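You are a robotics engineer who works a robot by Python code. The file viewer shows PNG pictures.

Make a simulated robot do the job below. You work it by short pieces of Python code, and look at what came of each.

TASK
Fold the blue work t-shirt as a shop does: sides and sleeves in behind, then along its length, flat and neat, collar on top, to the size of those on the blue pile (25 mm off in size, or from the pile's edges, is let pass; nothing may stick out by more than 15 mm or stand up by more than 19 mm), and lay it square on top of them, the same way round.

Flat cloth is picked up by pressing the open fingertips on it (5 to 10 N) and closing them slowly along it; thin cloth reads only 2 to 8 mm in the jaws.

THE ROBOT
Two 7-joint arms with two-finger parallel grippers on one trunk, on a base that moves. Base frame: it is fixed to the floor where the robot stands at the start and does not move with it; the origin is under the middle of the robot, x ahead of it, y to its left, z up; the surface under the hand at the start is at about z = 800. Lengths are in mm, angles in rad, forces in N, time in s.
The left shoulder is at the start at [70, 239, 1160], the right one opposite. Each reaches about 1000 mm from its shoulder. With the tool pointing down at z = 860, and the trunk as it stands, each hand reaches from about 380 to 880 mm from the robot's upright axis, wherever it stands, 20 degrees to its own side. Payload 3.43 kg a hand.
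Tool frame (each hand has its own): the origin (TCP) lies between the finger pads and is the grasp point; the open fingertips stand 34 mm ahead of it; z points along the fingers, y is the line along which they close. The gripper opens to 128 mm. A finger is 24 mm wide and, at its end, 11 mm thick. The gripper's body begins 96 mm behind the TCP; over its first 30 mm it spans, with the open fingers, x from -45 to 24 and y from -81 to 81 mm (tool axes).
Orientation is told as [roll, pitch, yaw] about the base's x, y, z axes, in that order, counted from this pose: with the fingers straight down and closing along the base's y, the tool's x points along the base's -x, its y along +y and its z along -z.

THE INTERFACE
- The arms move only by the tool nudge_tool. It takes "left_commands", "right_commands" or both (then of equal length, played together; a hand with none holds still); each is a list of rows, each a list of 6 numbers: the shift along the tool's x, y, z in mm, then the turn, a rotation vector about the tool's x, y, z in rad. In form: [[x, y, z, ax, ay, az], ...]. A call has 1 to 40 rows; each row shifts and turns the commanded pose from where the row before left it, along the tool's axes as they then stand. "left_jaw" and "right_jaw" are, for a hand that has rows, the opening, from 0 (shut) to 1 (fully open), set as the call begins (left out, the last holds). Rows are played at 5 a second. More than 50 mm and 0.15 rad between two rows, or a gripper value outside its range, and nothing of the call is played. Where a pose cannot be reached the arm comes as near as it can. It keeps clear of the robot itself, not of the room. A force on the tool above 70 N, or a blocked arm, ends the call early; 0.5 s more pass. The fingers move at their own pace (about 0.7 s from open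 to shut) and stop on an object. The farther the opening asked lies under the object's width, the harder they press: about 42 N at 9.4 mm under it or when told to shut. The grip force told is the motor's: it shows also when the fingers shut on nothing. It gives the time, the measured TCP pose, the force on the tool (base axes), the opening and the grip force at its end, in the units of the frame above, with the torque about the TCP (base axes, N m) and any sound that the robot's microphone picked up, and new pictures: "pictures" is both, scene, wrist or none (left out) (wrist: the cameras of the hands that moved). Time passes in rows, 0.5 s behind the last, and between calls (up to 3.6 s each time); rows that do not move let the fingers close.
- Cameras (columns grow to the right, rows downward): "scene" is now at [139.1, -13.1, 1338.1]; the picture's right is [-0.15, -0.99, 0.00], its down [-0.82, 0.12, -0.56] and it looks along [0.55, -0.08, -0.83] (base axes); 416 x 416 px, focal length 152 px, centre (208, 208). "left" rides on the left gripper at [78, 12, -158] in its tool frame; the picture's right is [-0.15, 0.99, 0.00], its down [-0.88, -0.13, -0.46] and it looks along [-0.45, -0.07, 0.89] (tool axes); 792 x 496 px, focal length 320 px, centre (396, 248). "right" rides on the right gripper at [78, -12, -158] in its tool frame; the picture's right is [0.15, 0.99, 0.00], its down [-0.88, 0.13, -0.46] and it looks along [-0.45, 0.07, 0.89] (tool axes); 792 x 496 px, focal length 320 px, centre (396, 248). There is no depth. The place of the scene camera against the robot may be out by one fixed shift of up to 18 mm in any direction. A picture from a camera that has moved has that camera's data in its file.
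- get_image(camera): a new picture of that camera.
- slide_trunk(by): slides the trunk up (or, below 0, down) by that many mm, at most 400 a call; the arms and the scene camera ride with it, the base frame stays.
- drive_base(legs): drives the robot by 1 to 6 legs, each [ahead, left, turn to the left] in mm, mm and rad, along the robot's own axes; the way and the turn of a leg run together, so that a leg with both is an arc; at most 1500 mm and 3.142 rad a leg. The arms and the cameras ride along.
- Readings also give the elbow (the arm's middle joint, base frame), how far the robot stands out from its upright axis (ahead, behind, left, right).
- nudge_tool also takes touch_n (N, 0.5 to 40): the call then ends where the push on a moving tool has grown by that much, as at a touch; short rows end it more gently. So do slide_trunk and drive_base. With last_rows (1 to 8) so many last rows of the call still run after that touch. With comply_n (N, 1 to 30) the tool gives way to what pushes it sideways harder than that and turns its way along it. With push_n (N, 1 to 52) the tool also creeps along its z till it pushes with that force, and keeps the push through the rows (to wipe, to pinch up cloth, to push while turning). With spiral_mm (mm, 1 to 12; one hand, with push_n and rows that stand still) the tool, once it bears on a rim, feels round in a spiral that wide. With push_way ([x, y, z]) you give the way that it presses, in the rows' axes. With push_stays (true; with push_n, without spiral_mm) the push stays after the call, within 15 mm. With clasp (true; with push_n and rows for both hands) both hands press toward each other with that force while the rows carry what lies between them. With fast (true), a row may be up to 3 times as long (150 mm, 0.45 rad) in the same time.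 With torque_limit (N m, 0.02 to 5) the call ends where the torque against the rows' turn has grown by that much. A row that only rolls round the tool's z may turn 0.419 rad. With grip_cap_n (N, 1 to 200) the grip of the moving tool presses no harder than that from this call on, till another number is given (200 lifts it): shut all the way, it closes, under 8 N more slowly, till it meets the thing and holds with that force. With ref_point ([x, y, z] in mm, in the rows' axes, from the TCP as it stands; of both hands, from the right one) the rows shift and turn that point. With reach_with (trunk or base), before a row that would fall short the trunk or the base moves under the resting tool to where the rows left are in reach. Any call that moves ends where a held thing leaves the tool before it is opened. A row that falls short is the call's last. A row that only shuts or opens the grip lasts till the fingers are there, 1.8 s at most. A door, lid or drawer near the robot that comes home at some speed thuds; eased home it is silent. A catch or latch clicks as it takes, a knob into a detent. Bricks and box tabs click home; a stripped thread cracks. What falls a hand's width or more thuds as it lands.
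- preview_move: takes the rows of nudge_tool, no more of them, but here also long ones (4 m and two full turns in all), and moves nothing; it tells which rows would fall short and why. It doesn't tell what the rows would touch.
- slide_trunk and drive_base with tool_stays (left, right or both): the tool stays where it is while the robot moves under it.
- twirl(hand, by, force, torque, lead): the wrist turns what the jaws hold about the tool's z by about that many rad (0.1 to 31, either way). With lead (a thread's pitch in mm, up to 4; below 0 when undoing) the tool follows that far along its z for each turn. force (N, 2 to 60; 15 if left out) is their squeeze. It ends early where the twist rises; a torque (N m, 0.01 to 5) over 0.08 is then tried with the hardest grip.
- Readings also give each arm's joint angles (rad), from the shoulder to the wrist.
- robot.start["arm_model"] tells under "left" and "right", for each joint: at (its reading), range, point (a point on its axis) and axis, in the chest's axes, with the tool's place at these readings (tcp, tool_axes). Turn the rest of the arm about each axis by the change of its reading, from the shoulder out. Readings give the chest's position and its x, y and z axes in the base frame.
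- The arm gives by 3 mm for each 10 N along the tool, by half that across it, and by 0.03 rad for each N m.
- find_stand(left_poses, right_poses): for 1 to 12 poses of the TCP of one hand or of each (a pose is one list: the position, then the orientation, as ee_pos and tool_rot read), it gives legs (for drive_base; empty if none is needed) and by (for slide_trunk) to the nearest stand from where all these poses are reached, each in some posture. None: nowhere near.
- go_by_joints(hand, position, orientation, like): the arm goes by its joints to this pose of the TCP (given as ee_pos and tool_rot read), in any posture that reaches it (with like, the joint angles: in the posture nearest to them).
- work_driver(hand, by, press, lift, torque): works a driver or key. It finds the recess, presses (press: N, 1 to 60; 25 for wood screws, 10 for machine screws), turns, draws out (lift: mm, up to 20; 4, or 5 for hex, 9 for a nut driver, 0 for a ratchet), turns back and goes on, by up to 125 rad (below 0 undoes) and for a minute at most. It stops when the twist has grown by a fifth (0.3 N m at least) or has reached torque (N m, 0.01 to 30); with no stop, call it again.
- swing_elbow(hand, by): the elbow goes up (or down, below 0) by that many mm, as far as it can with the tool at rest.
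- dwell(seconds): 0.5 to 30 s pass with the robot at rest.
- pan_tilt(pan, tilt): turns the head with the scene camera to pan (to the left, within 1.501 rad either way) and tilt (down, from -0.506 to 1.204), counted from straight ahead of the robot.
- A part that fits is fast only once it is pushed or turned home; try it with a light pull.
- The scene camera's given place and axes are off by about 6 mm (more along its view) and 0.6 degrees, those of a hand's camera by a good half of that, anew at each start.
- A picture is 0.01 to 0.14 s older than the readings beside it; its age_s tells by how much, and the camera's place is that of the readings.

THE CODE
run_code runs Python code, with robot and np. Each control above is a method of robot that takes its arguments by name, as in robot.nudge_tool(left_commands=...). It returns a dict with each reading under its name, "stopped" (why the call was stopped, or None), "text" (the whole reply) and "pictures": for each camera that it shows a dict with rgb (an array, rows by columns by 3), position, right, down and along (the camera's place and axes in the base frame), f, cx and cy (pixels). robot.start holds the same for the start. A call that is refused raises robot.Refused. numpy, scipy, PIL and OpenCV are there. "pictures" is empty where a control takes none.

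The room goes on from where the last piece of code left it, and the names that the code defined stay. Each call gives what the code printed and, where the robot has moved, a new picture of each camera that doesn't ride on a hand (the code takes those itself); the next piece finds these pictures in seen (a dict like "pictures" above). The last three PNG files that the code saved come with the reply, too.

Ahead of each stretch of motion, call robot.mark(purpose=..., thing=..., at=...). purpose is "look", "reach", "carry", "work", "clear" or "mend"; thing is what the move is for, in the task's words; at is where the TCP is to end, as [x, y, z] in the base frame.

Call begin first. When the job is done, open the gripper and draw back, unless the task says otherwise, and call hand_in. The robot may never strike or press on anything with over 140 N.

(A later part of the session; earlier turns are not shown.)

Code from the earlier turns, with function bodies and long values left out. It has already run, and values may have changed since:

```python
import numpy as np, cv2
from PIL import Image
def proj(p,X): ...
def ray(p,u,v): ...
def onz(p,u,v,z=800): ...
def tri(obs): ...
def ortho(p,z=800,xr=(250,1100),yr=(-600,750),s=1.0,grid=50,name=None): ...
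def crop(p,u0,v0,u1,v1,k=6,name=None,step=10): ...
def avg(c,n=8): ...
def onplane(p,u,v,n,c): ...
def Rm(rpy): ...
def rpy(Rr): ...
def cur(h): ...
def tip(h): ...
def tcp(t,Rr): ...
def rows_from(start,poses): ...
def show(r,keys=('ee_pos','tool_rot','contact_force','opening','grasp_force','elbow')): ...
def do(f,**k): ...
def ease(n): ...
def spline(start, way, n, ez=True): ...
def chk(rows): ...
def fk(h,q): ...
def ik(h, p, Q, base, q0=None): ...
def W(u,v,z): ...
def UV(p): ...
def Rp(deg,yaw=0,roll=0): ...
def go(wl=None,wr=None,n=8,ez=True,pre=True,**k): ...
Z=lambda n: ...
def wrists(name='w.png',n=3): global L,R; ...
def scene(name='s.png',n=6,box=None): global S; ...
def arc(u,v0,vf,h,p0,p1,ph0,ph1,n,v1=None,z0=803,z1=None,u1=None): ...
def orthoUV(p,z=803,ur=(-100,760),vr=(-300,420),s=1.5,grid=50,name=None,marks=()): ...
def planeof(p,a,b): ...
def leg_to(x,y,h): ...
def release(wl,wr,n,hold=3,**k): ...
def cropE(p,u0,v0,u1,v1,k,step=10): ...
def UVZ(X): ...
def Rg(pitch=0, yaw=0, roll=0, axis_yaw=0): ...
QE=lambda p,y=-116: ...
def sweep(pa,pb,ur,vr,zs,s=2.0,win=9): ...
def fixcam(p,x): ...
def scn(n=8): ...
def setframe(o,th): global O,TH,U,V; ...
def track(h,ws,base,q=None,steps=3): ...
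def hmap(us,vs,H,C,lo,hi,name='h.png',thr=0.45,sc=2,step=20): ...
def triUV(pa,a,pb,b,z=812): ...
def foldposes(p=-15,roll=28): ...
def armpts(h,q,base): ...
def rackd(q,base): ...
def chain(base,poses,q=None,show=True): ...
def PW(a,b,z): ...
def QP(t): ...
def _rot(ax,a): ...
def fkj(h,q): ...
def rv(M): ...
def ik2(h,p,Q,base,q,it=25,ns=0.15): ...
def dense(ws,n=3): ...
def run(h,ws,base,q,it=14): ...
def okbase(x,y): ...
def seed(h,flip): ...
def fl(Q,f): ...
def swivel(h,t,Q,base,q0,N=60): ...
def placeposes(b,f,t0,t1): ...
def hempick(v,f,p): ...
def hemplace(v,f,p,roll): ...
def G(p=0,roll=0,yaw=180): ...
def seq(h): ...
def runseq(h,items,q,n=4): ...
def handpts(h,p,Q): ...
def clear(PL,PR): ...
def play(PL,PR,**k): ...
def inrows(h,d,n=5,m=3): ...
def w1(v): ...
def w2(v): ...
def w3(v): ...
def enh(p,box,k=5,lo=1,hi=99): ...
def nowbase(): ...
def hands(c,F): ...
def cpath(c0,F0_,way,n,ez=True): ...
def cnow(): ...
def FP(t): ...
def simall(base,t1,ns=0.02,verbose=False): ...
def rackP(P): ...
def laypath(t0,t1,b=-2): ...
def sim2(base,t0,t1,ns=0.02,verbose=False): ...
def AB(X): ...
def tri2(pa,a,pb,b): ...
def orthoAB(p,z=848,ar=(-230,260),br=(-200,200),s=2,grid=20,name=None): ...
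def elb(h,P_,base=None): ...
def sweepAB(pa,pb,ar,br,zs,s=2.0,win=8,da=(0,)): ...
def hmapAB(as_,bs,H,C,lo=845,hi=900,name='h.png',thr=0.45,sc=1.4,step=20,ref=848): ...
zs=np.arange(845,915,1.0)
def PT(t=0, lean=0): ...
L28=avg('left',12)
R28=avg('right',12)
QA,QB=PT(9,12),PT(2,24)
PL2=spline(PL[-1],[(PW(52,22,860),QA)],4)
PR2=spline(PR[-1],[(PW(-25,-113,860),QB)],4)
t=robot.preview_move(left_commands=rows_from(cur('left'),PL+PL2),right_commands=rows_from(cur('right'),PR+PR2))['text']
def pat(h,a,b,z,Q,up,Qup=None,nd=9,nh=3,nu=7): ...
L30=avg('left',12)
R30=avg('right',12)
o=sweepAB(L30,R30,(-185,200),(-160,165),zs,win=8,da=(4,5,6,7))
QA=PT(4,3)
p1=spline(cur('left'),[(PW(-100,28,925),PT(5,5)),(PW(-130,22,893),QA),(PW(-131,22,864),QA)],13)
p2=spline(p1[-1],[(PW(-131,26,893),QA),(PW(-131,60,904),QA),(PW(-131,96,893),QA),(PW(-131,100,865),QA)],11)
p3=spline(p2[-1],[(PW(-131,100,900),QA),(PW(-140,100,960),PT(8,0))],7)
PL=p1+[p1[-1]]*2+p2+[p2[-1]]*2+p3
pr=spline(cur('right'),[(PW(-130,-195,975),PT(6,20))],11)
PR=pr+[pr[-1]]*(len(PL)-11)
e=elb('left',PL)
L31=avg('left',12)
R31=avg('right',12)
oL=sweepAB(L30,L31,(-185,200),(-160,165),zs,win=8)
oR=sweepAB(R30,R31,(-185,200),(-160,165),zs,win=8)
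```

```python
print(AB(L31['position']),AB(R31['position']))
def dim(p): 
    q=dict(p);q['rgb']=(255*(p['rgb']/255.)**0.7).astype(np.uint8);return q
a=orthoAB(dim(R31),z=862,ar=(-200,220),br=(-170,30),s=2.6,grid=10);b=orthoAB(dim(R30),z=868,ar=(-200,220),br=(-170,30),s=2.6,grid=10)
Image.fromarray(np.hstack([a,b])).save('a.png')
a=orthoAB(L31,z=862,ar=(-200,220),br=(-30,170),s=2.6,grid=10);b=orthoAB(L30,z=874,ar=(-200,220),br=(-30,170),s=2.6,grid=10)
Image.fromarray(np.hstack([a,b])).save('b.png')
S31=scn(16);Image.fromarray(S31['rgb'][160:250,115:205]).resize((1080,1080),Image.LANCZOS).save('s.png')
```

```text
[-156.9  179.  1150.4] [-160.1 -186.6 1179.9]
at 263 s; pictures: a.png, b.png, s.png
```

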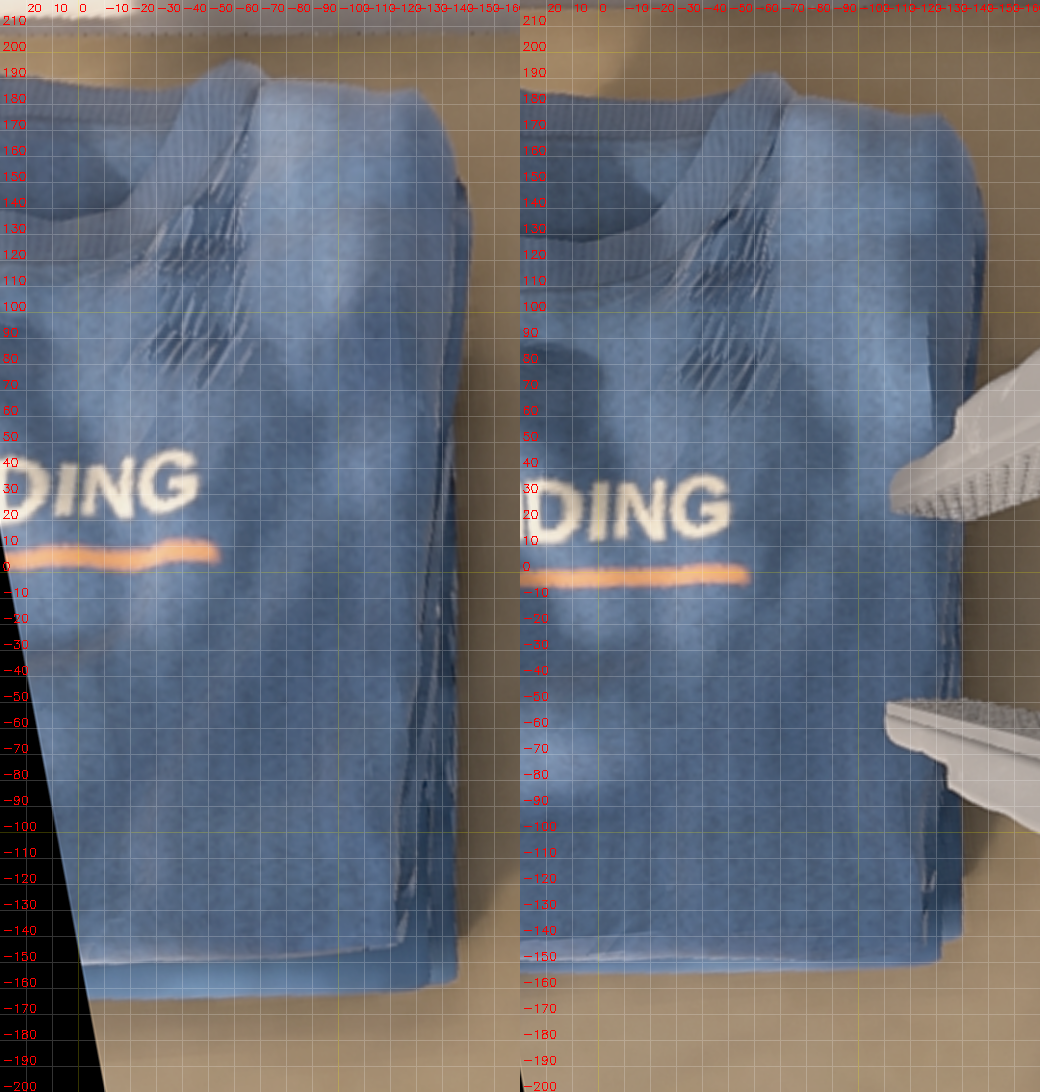

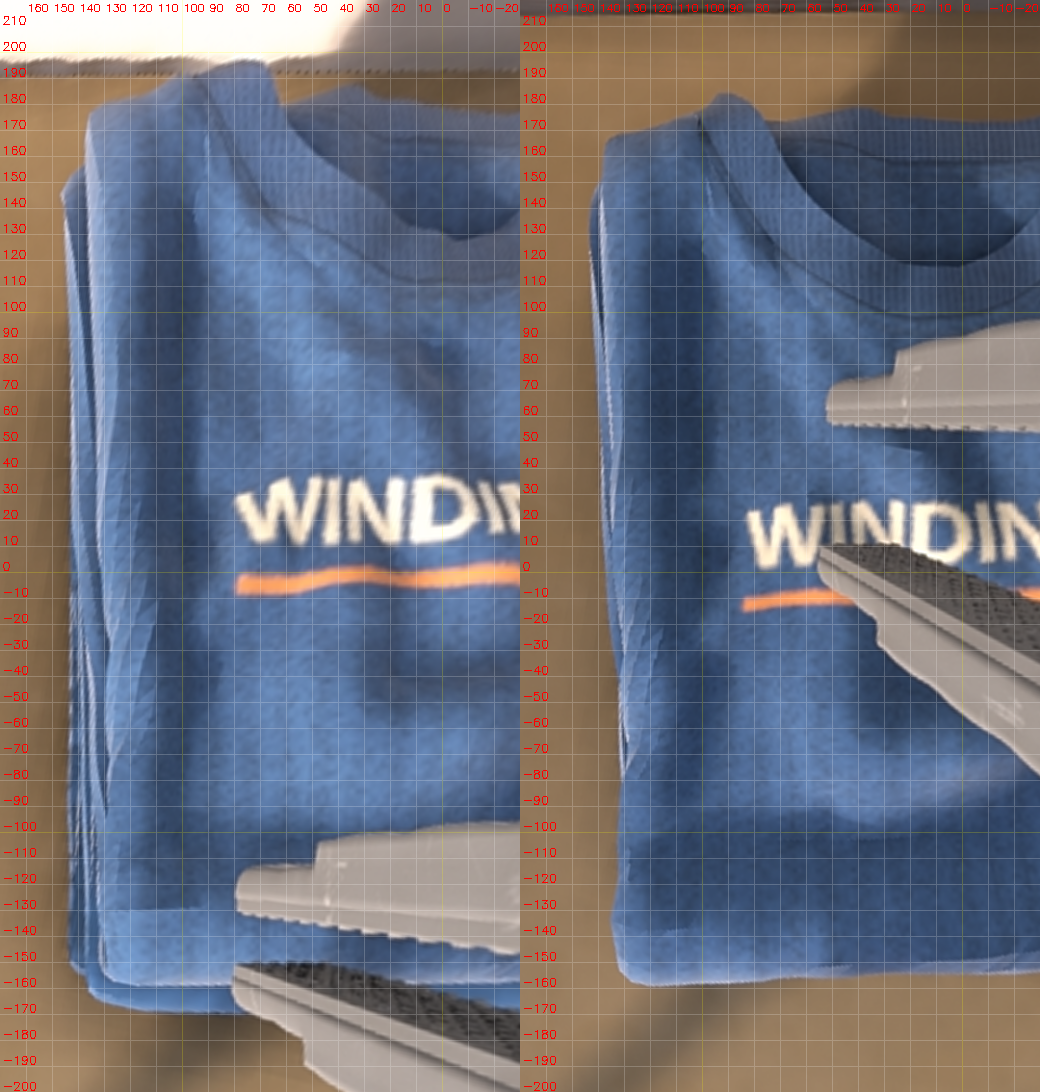

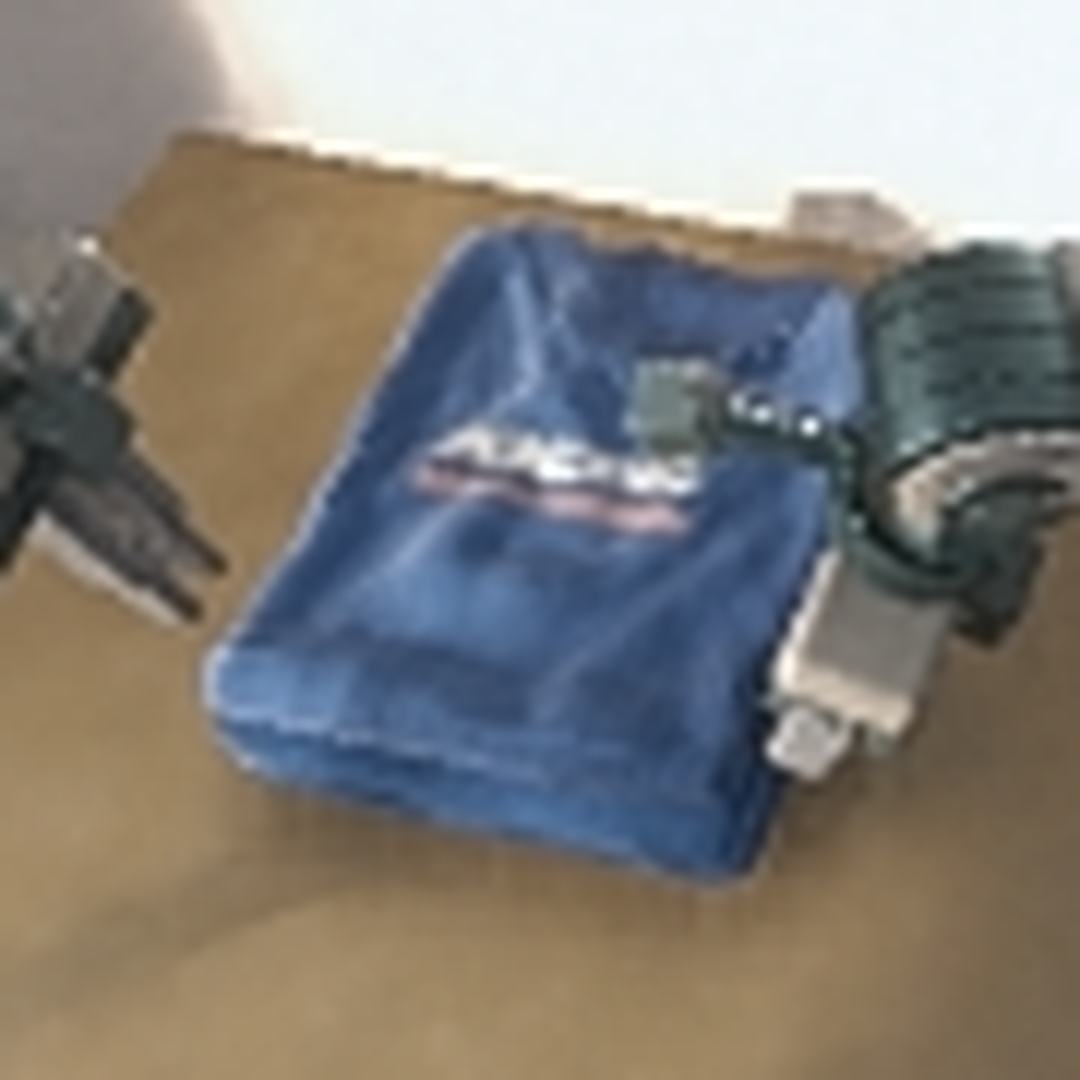

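```python
def enh2(p,box,k=6):
    x0,y0,x1,y1=box;im=p['rgb'][y0:y1,x0:x1].astype(float);m=(im[...,2]>im[...,0]+8)
    l,h_=np.percentile(im[...,2][m],0.5),np.percentile(im[...,2][m],99)
    o=np.clip((im-l*0.6)/(h_-l*0.6),0,1)**0.8*255
    return np.array(Image.fromarray(o.astype(np.uint8)).resize((o.shape[1]*k,o.shape[0]*k),Image.BICUBIC))
Image.fromarray(np.vstack([enh2(R31,(480,120,700,215),5),enh2(R30,(410,175,630,270),5)])).save('a.png')
Image.fromarray(np.vstack([enh2(L31,(510,65,730,160),5),enh2(L30,(340,55,560,150),5)])).save('b.png')
```

```text
at 263 s; pictures: a.png, b.png
```

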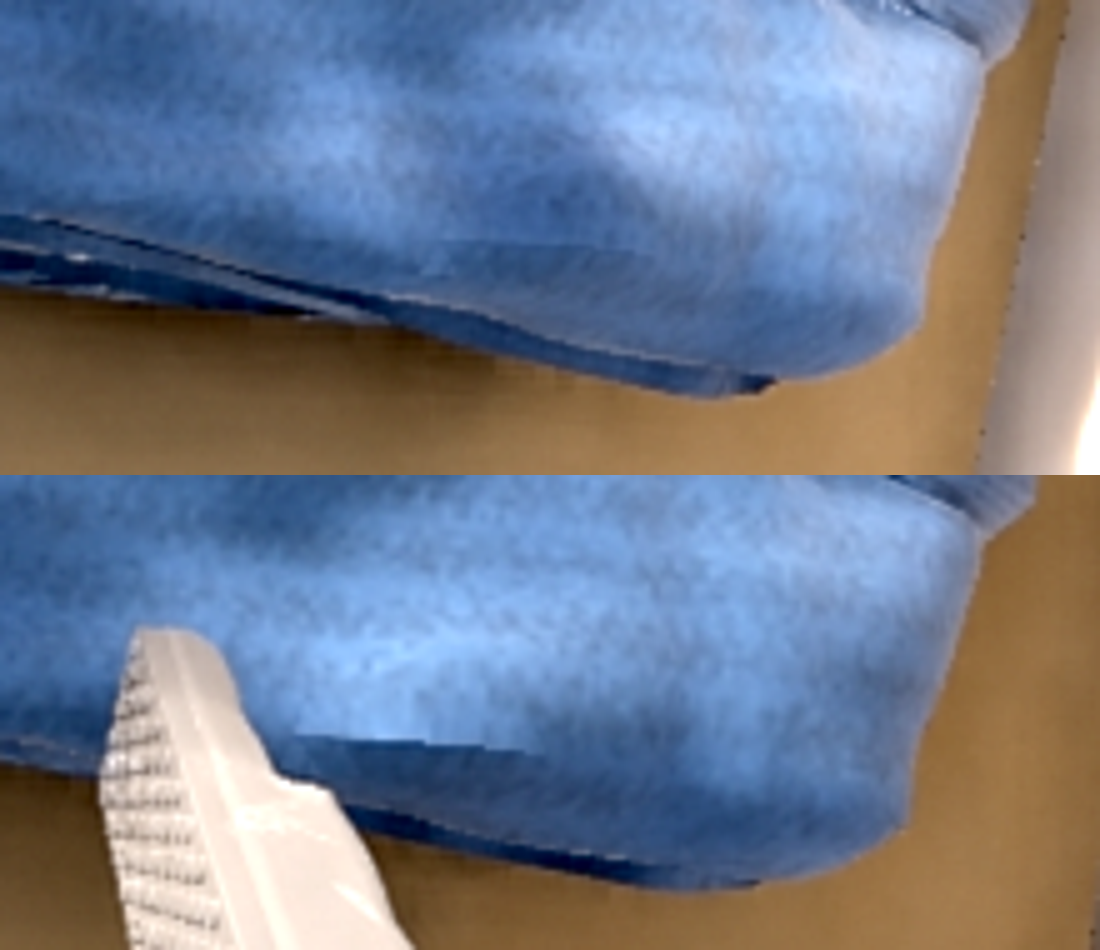

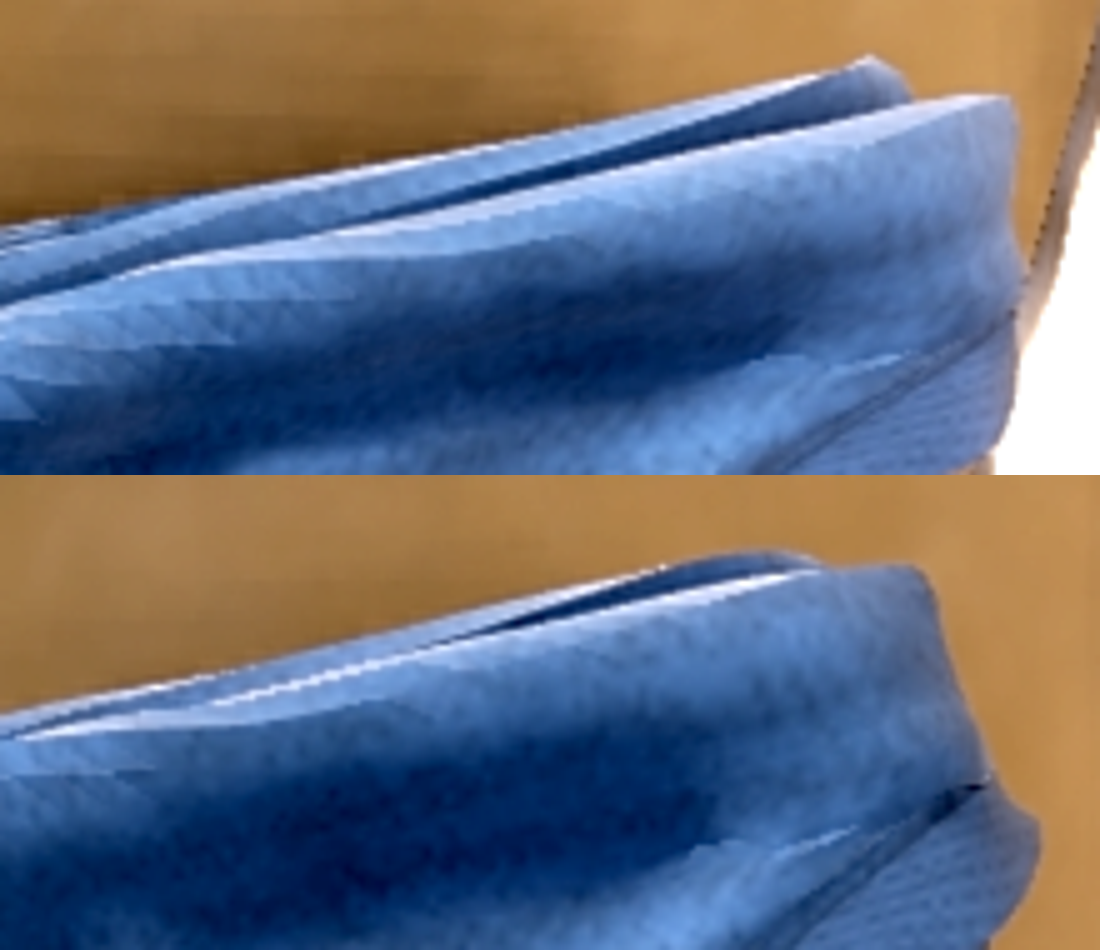

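```python
tl,tr=np.array([570,500,1090.]),np.array([590,130,1080.])
robot.mark(purpose="clear",thing="folded blue work t-shirt on the pile",at=[float(x) for x in tcp(tl,PT(10,0))])
PL=spline(cur('left'),[(tl,PT(10,0))],9);PR=spline(cur('right'),[(tr,PT(6,12))],9)
e=elb('left',PL);print(min(x[2] for x in e),e[-1],elb('right',PR)[-1])
r=play(PL,PR,left_jaw=1,right_jaw=1)
L32=avg('left',12);R32=avg('right',6);S32=scn(12)
Image.fromarray(L32['rgb']).resize((1188,744),Image.LANCZOS).save('w.png')
Image.fromarray(S32['rgb']).resize((1040,1040),Image.LANCZOS).save('s.png')
o=sweepAB(L31,L32,(-185,200),(-160,165),zs,win=10)
hmapAB(*o,lo=855,hi=905,thr=0.35,sc=1.5,ref=852,name='h1.png')
m=(o[3]>0.6)&(np.abs(o[0][:,None]-10)<150)&(np.abs(o[1][None])<125);print(np.percentile(o[2][m]-852,[5,50,95,99]))
```

```text
203 ([245, 652, 1470], 0, 244) ([768, -197, 1360], 0, 0)
{'left_commands': (np.float64(22.5), np.float64(0.005)), 'right_commands': (np.float64(26.6), np.float64(0.021))}
clear 216
t 265.9 stopped: None base [181.6, -7.5, 0.462] chest z 1448.0
  left {'ee_pos': [563.7, 500.2, 1124.2], 'tool_rot': [0.171, 0.002, -1.499], 'contact_force': [0.2, 1.0, -0.4], 'opening': 127.7, 'grasp_force': 0.2, 'elbow': [242.0, 652.0, 1471.0]} tip [ 569.5  500.7 1090.7]
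  right {'ee_pos': [587.3, 123.1, 1113.8], 'tool_rot': [0.106, 0.208, -1.503], 'contact_force': [-0.7, 1.0, 0.0], 'opening': 128.1, 'grasp_force': 0.1, 'elbow': [771.0, -195.0, 1361.0]} tip [ 590.4  130.3 1080.7]
  ["left joints allow a turn about the tool's z of: [5.236, -0.698]", "right joints allow a turn about the tool's z of: [2.618, -4.363]"]
[16. 24. 32. 34.]
at 266 s; pictures: scene, w.png, s.png, h1.png
```

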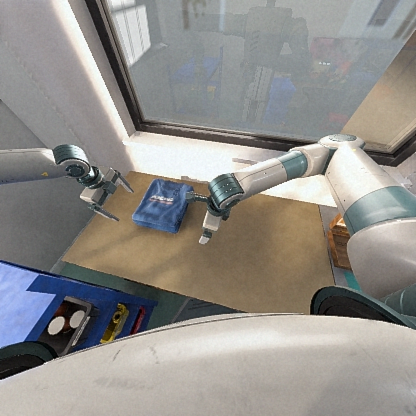

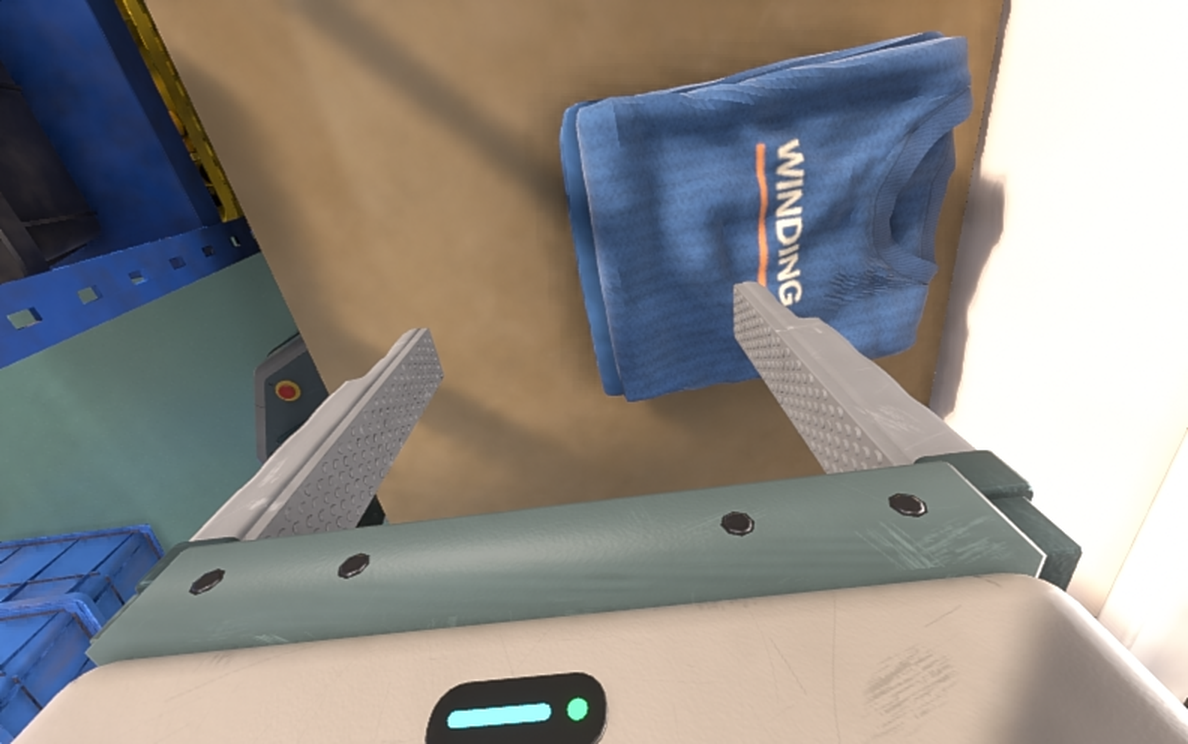

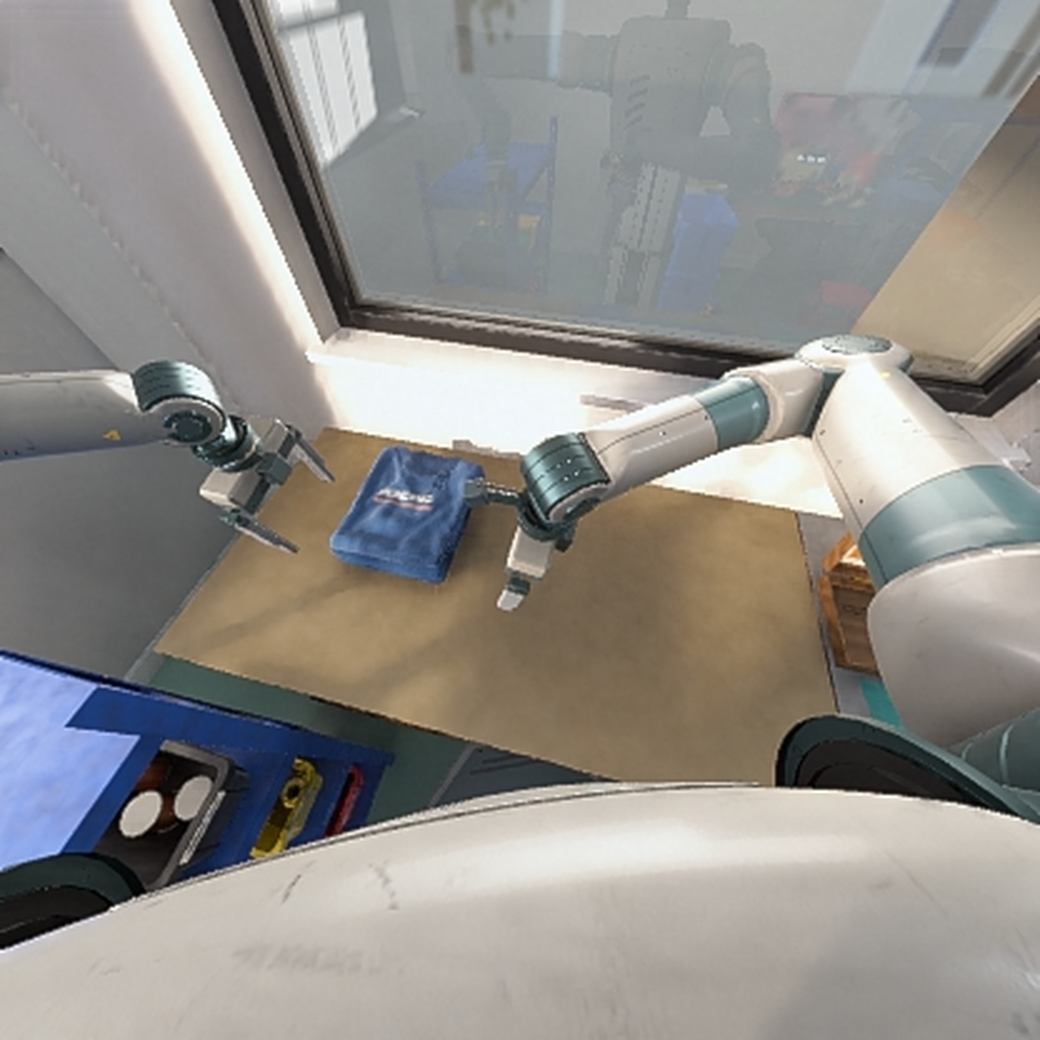

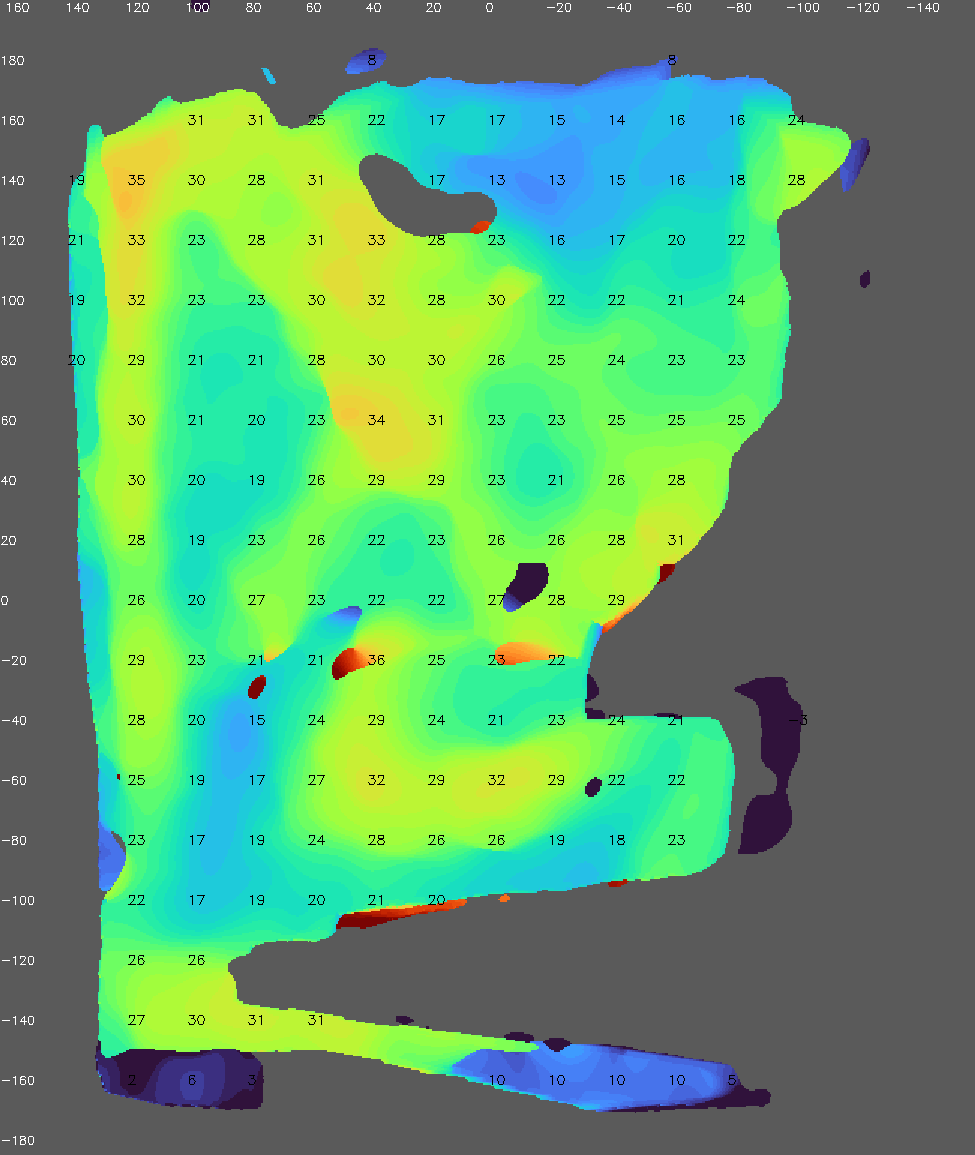

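Request:
hand_in()

```text
Handed in.
```

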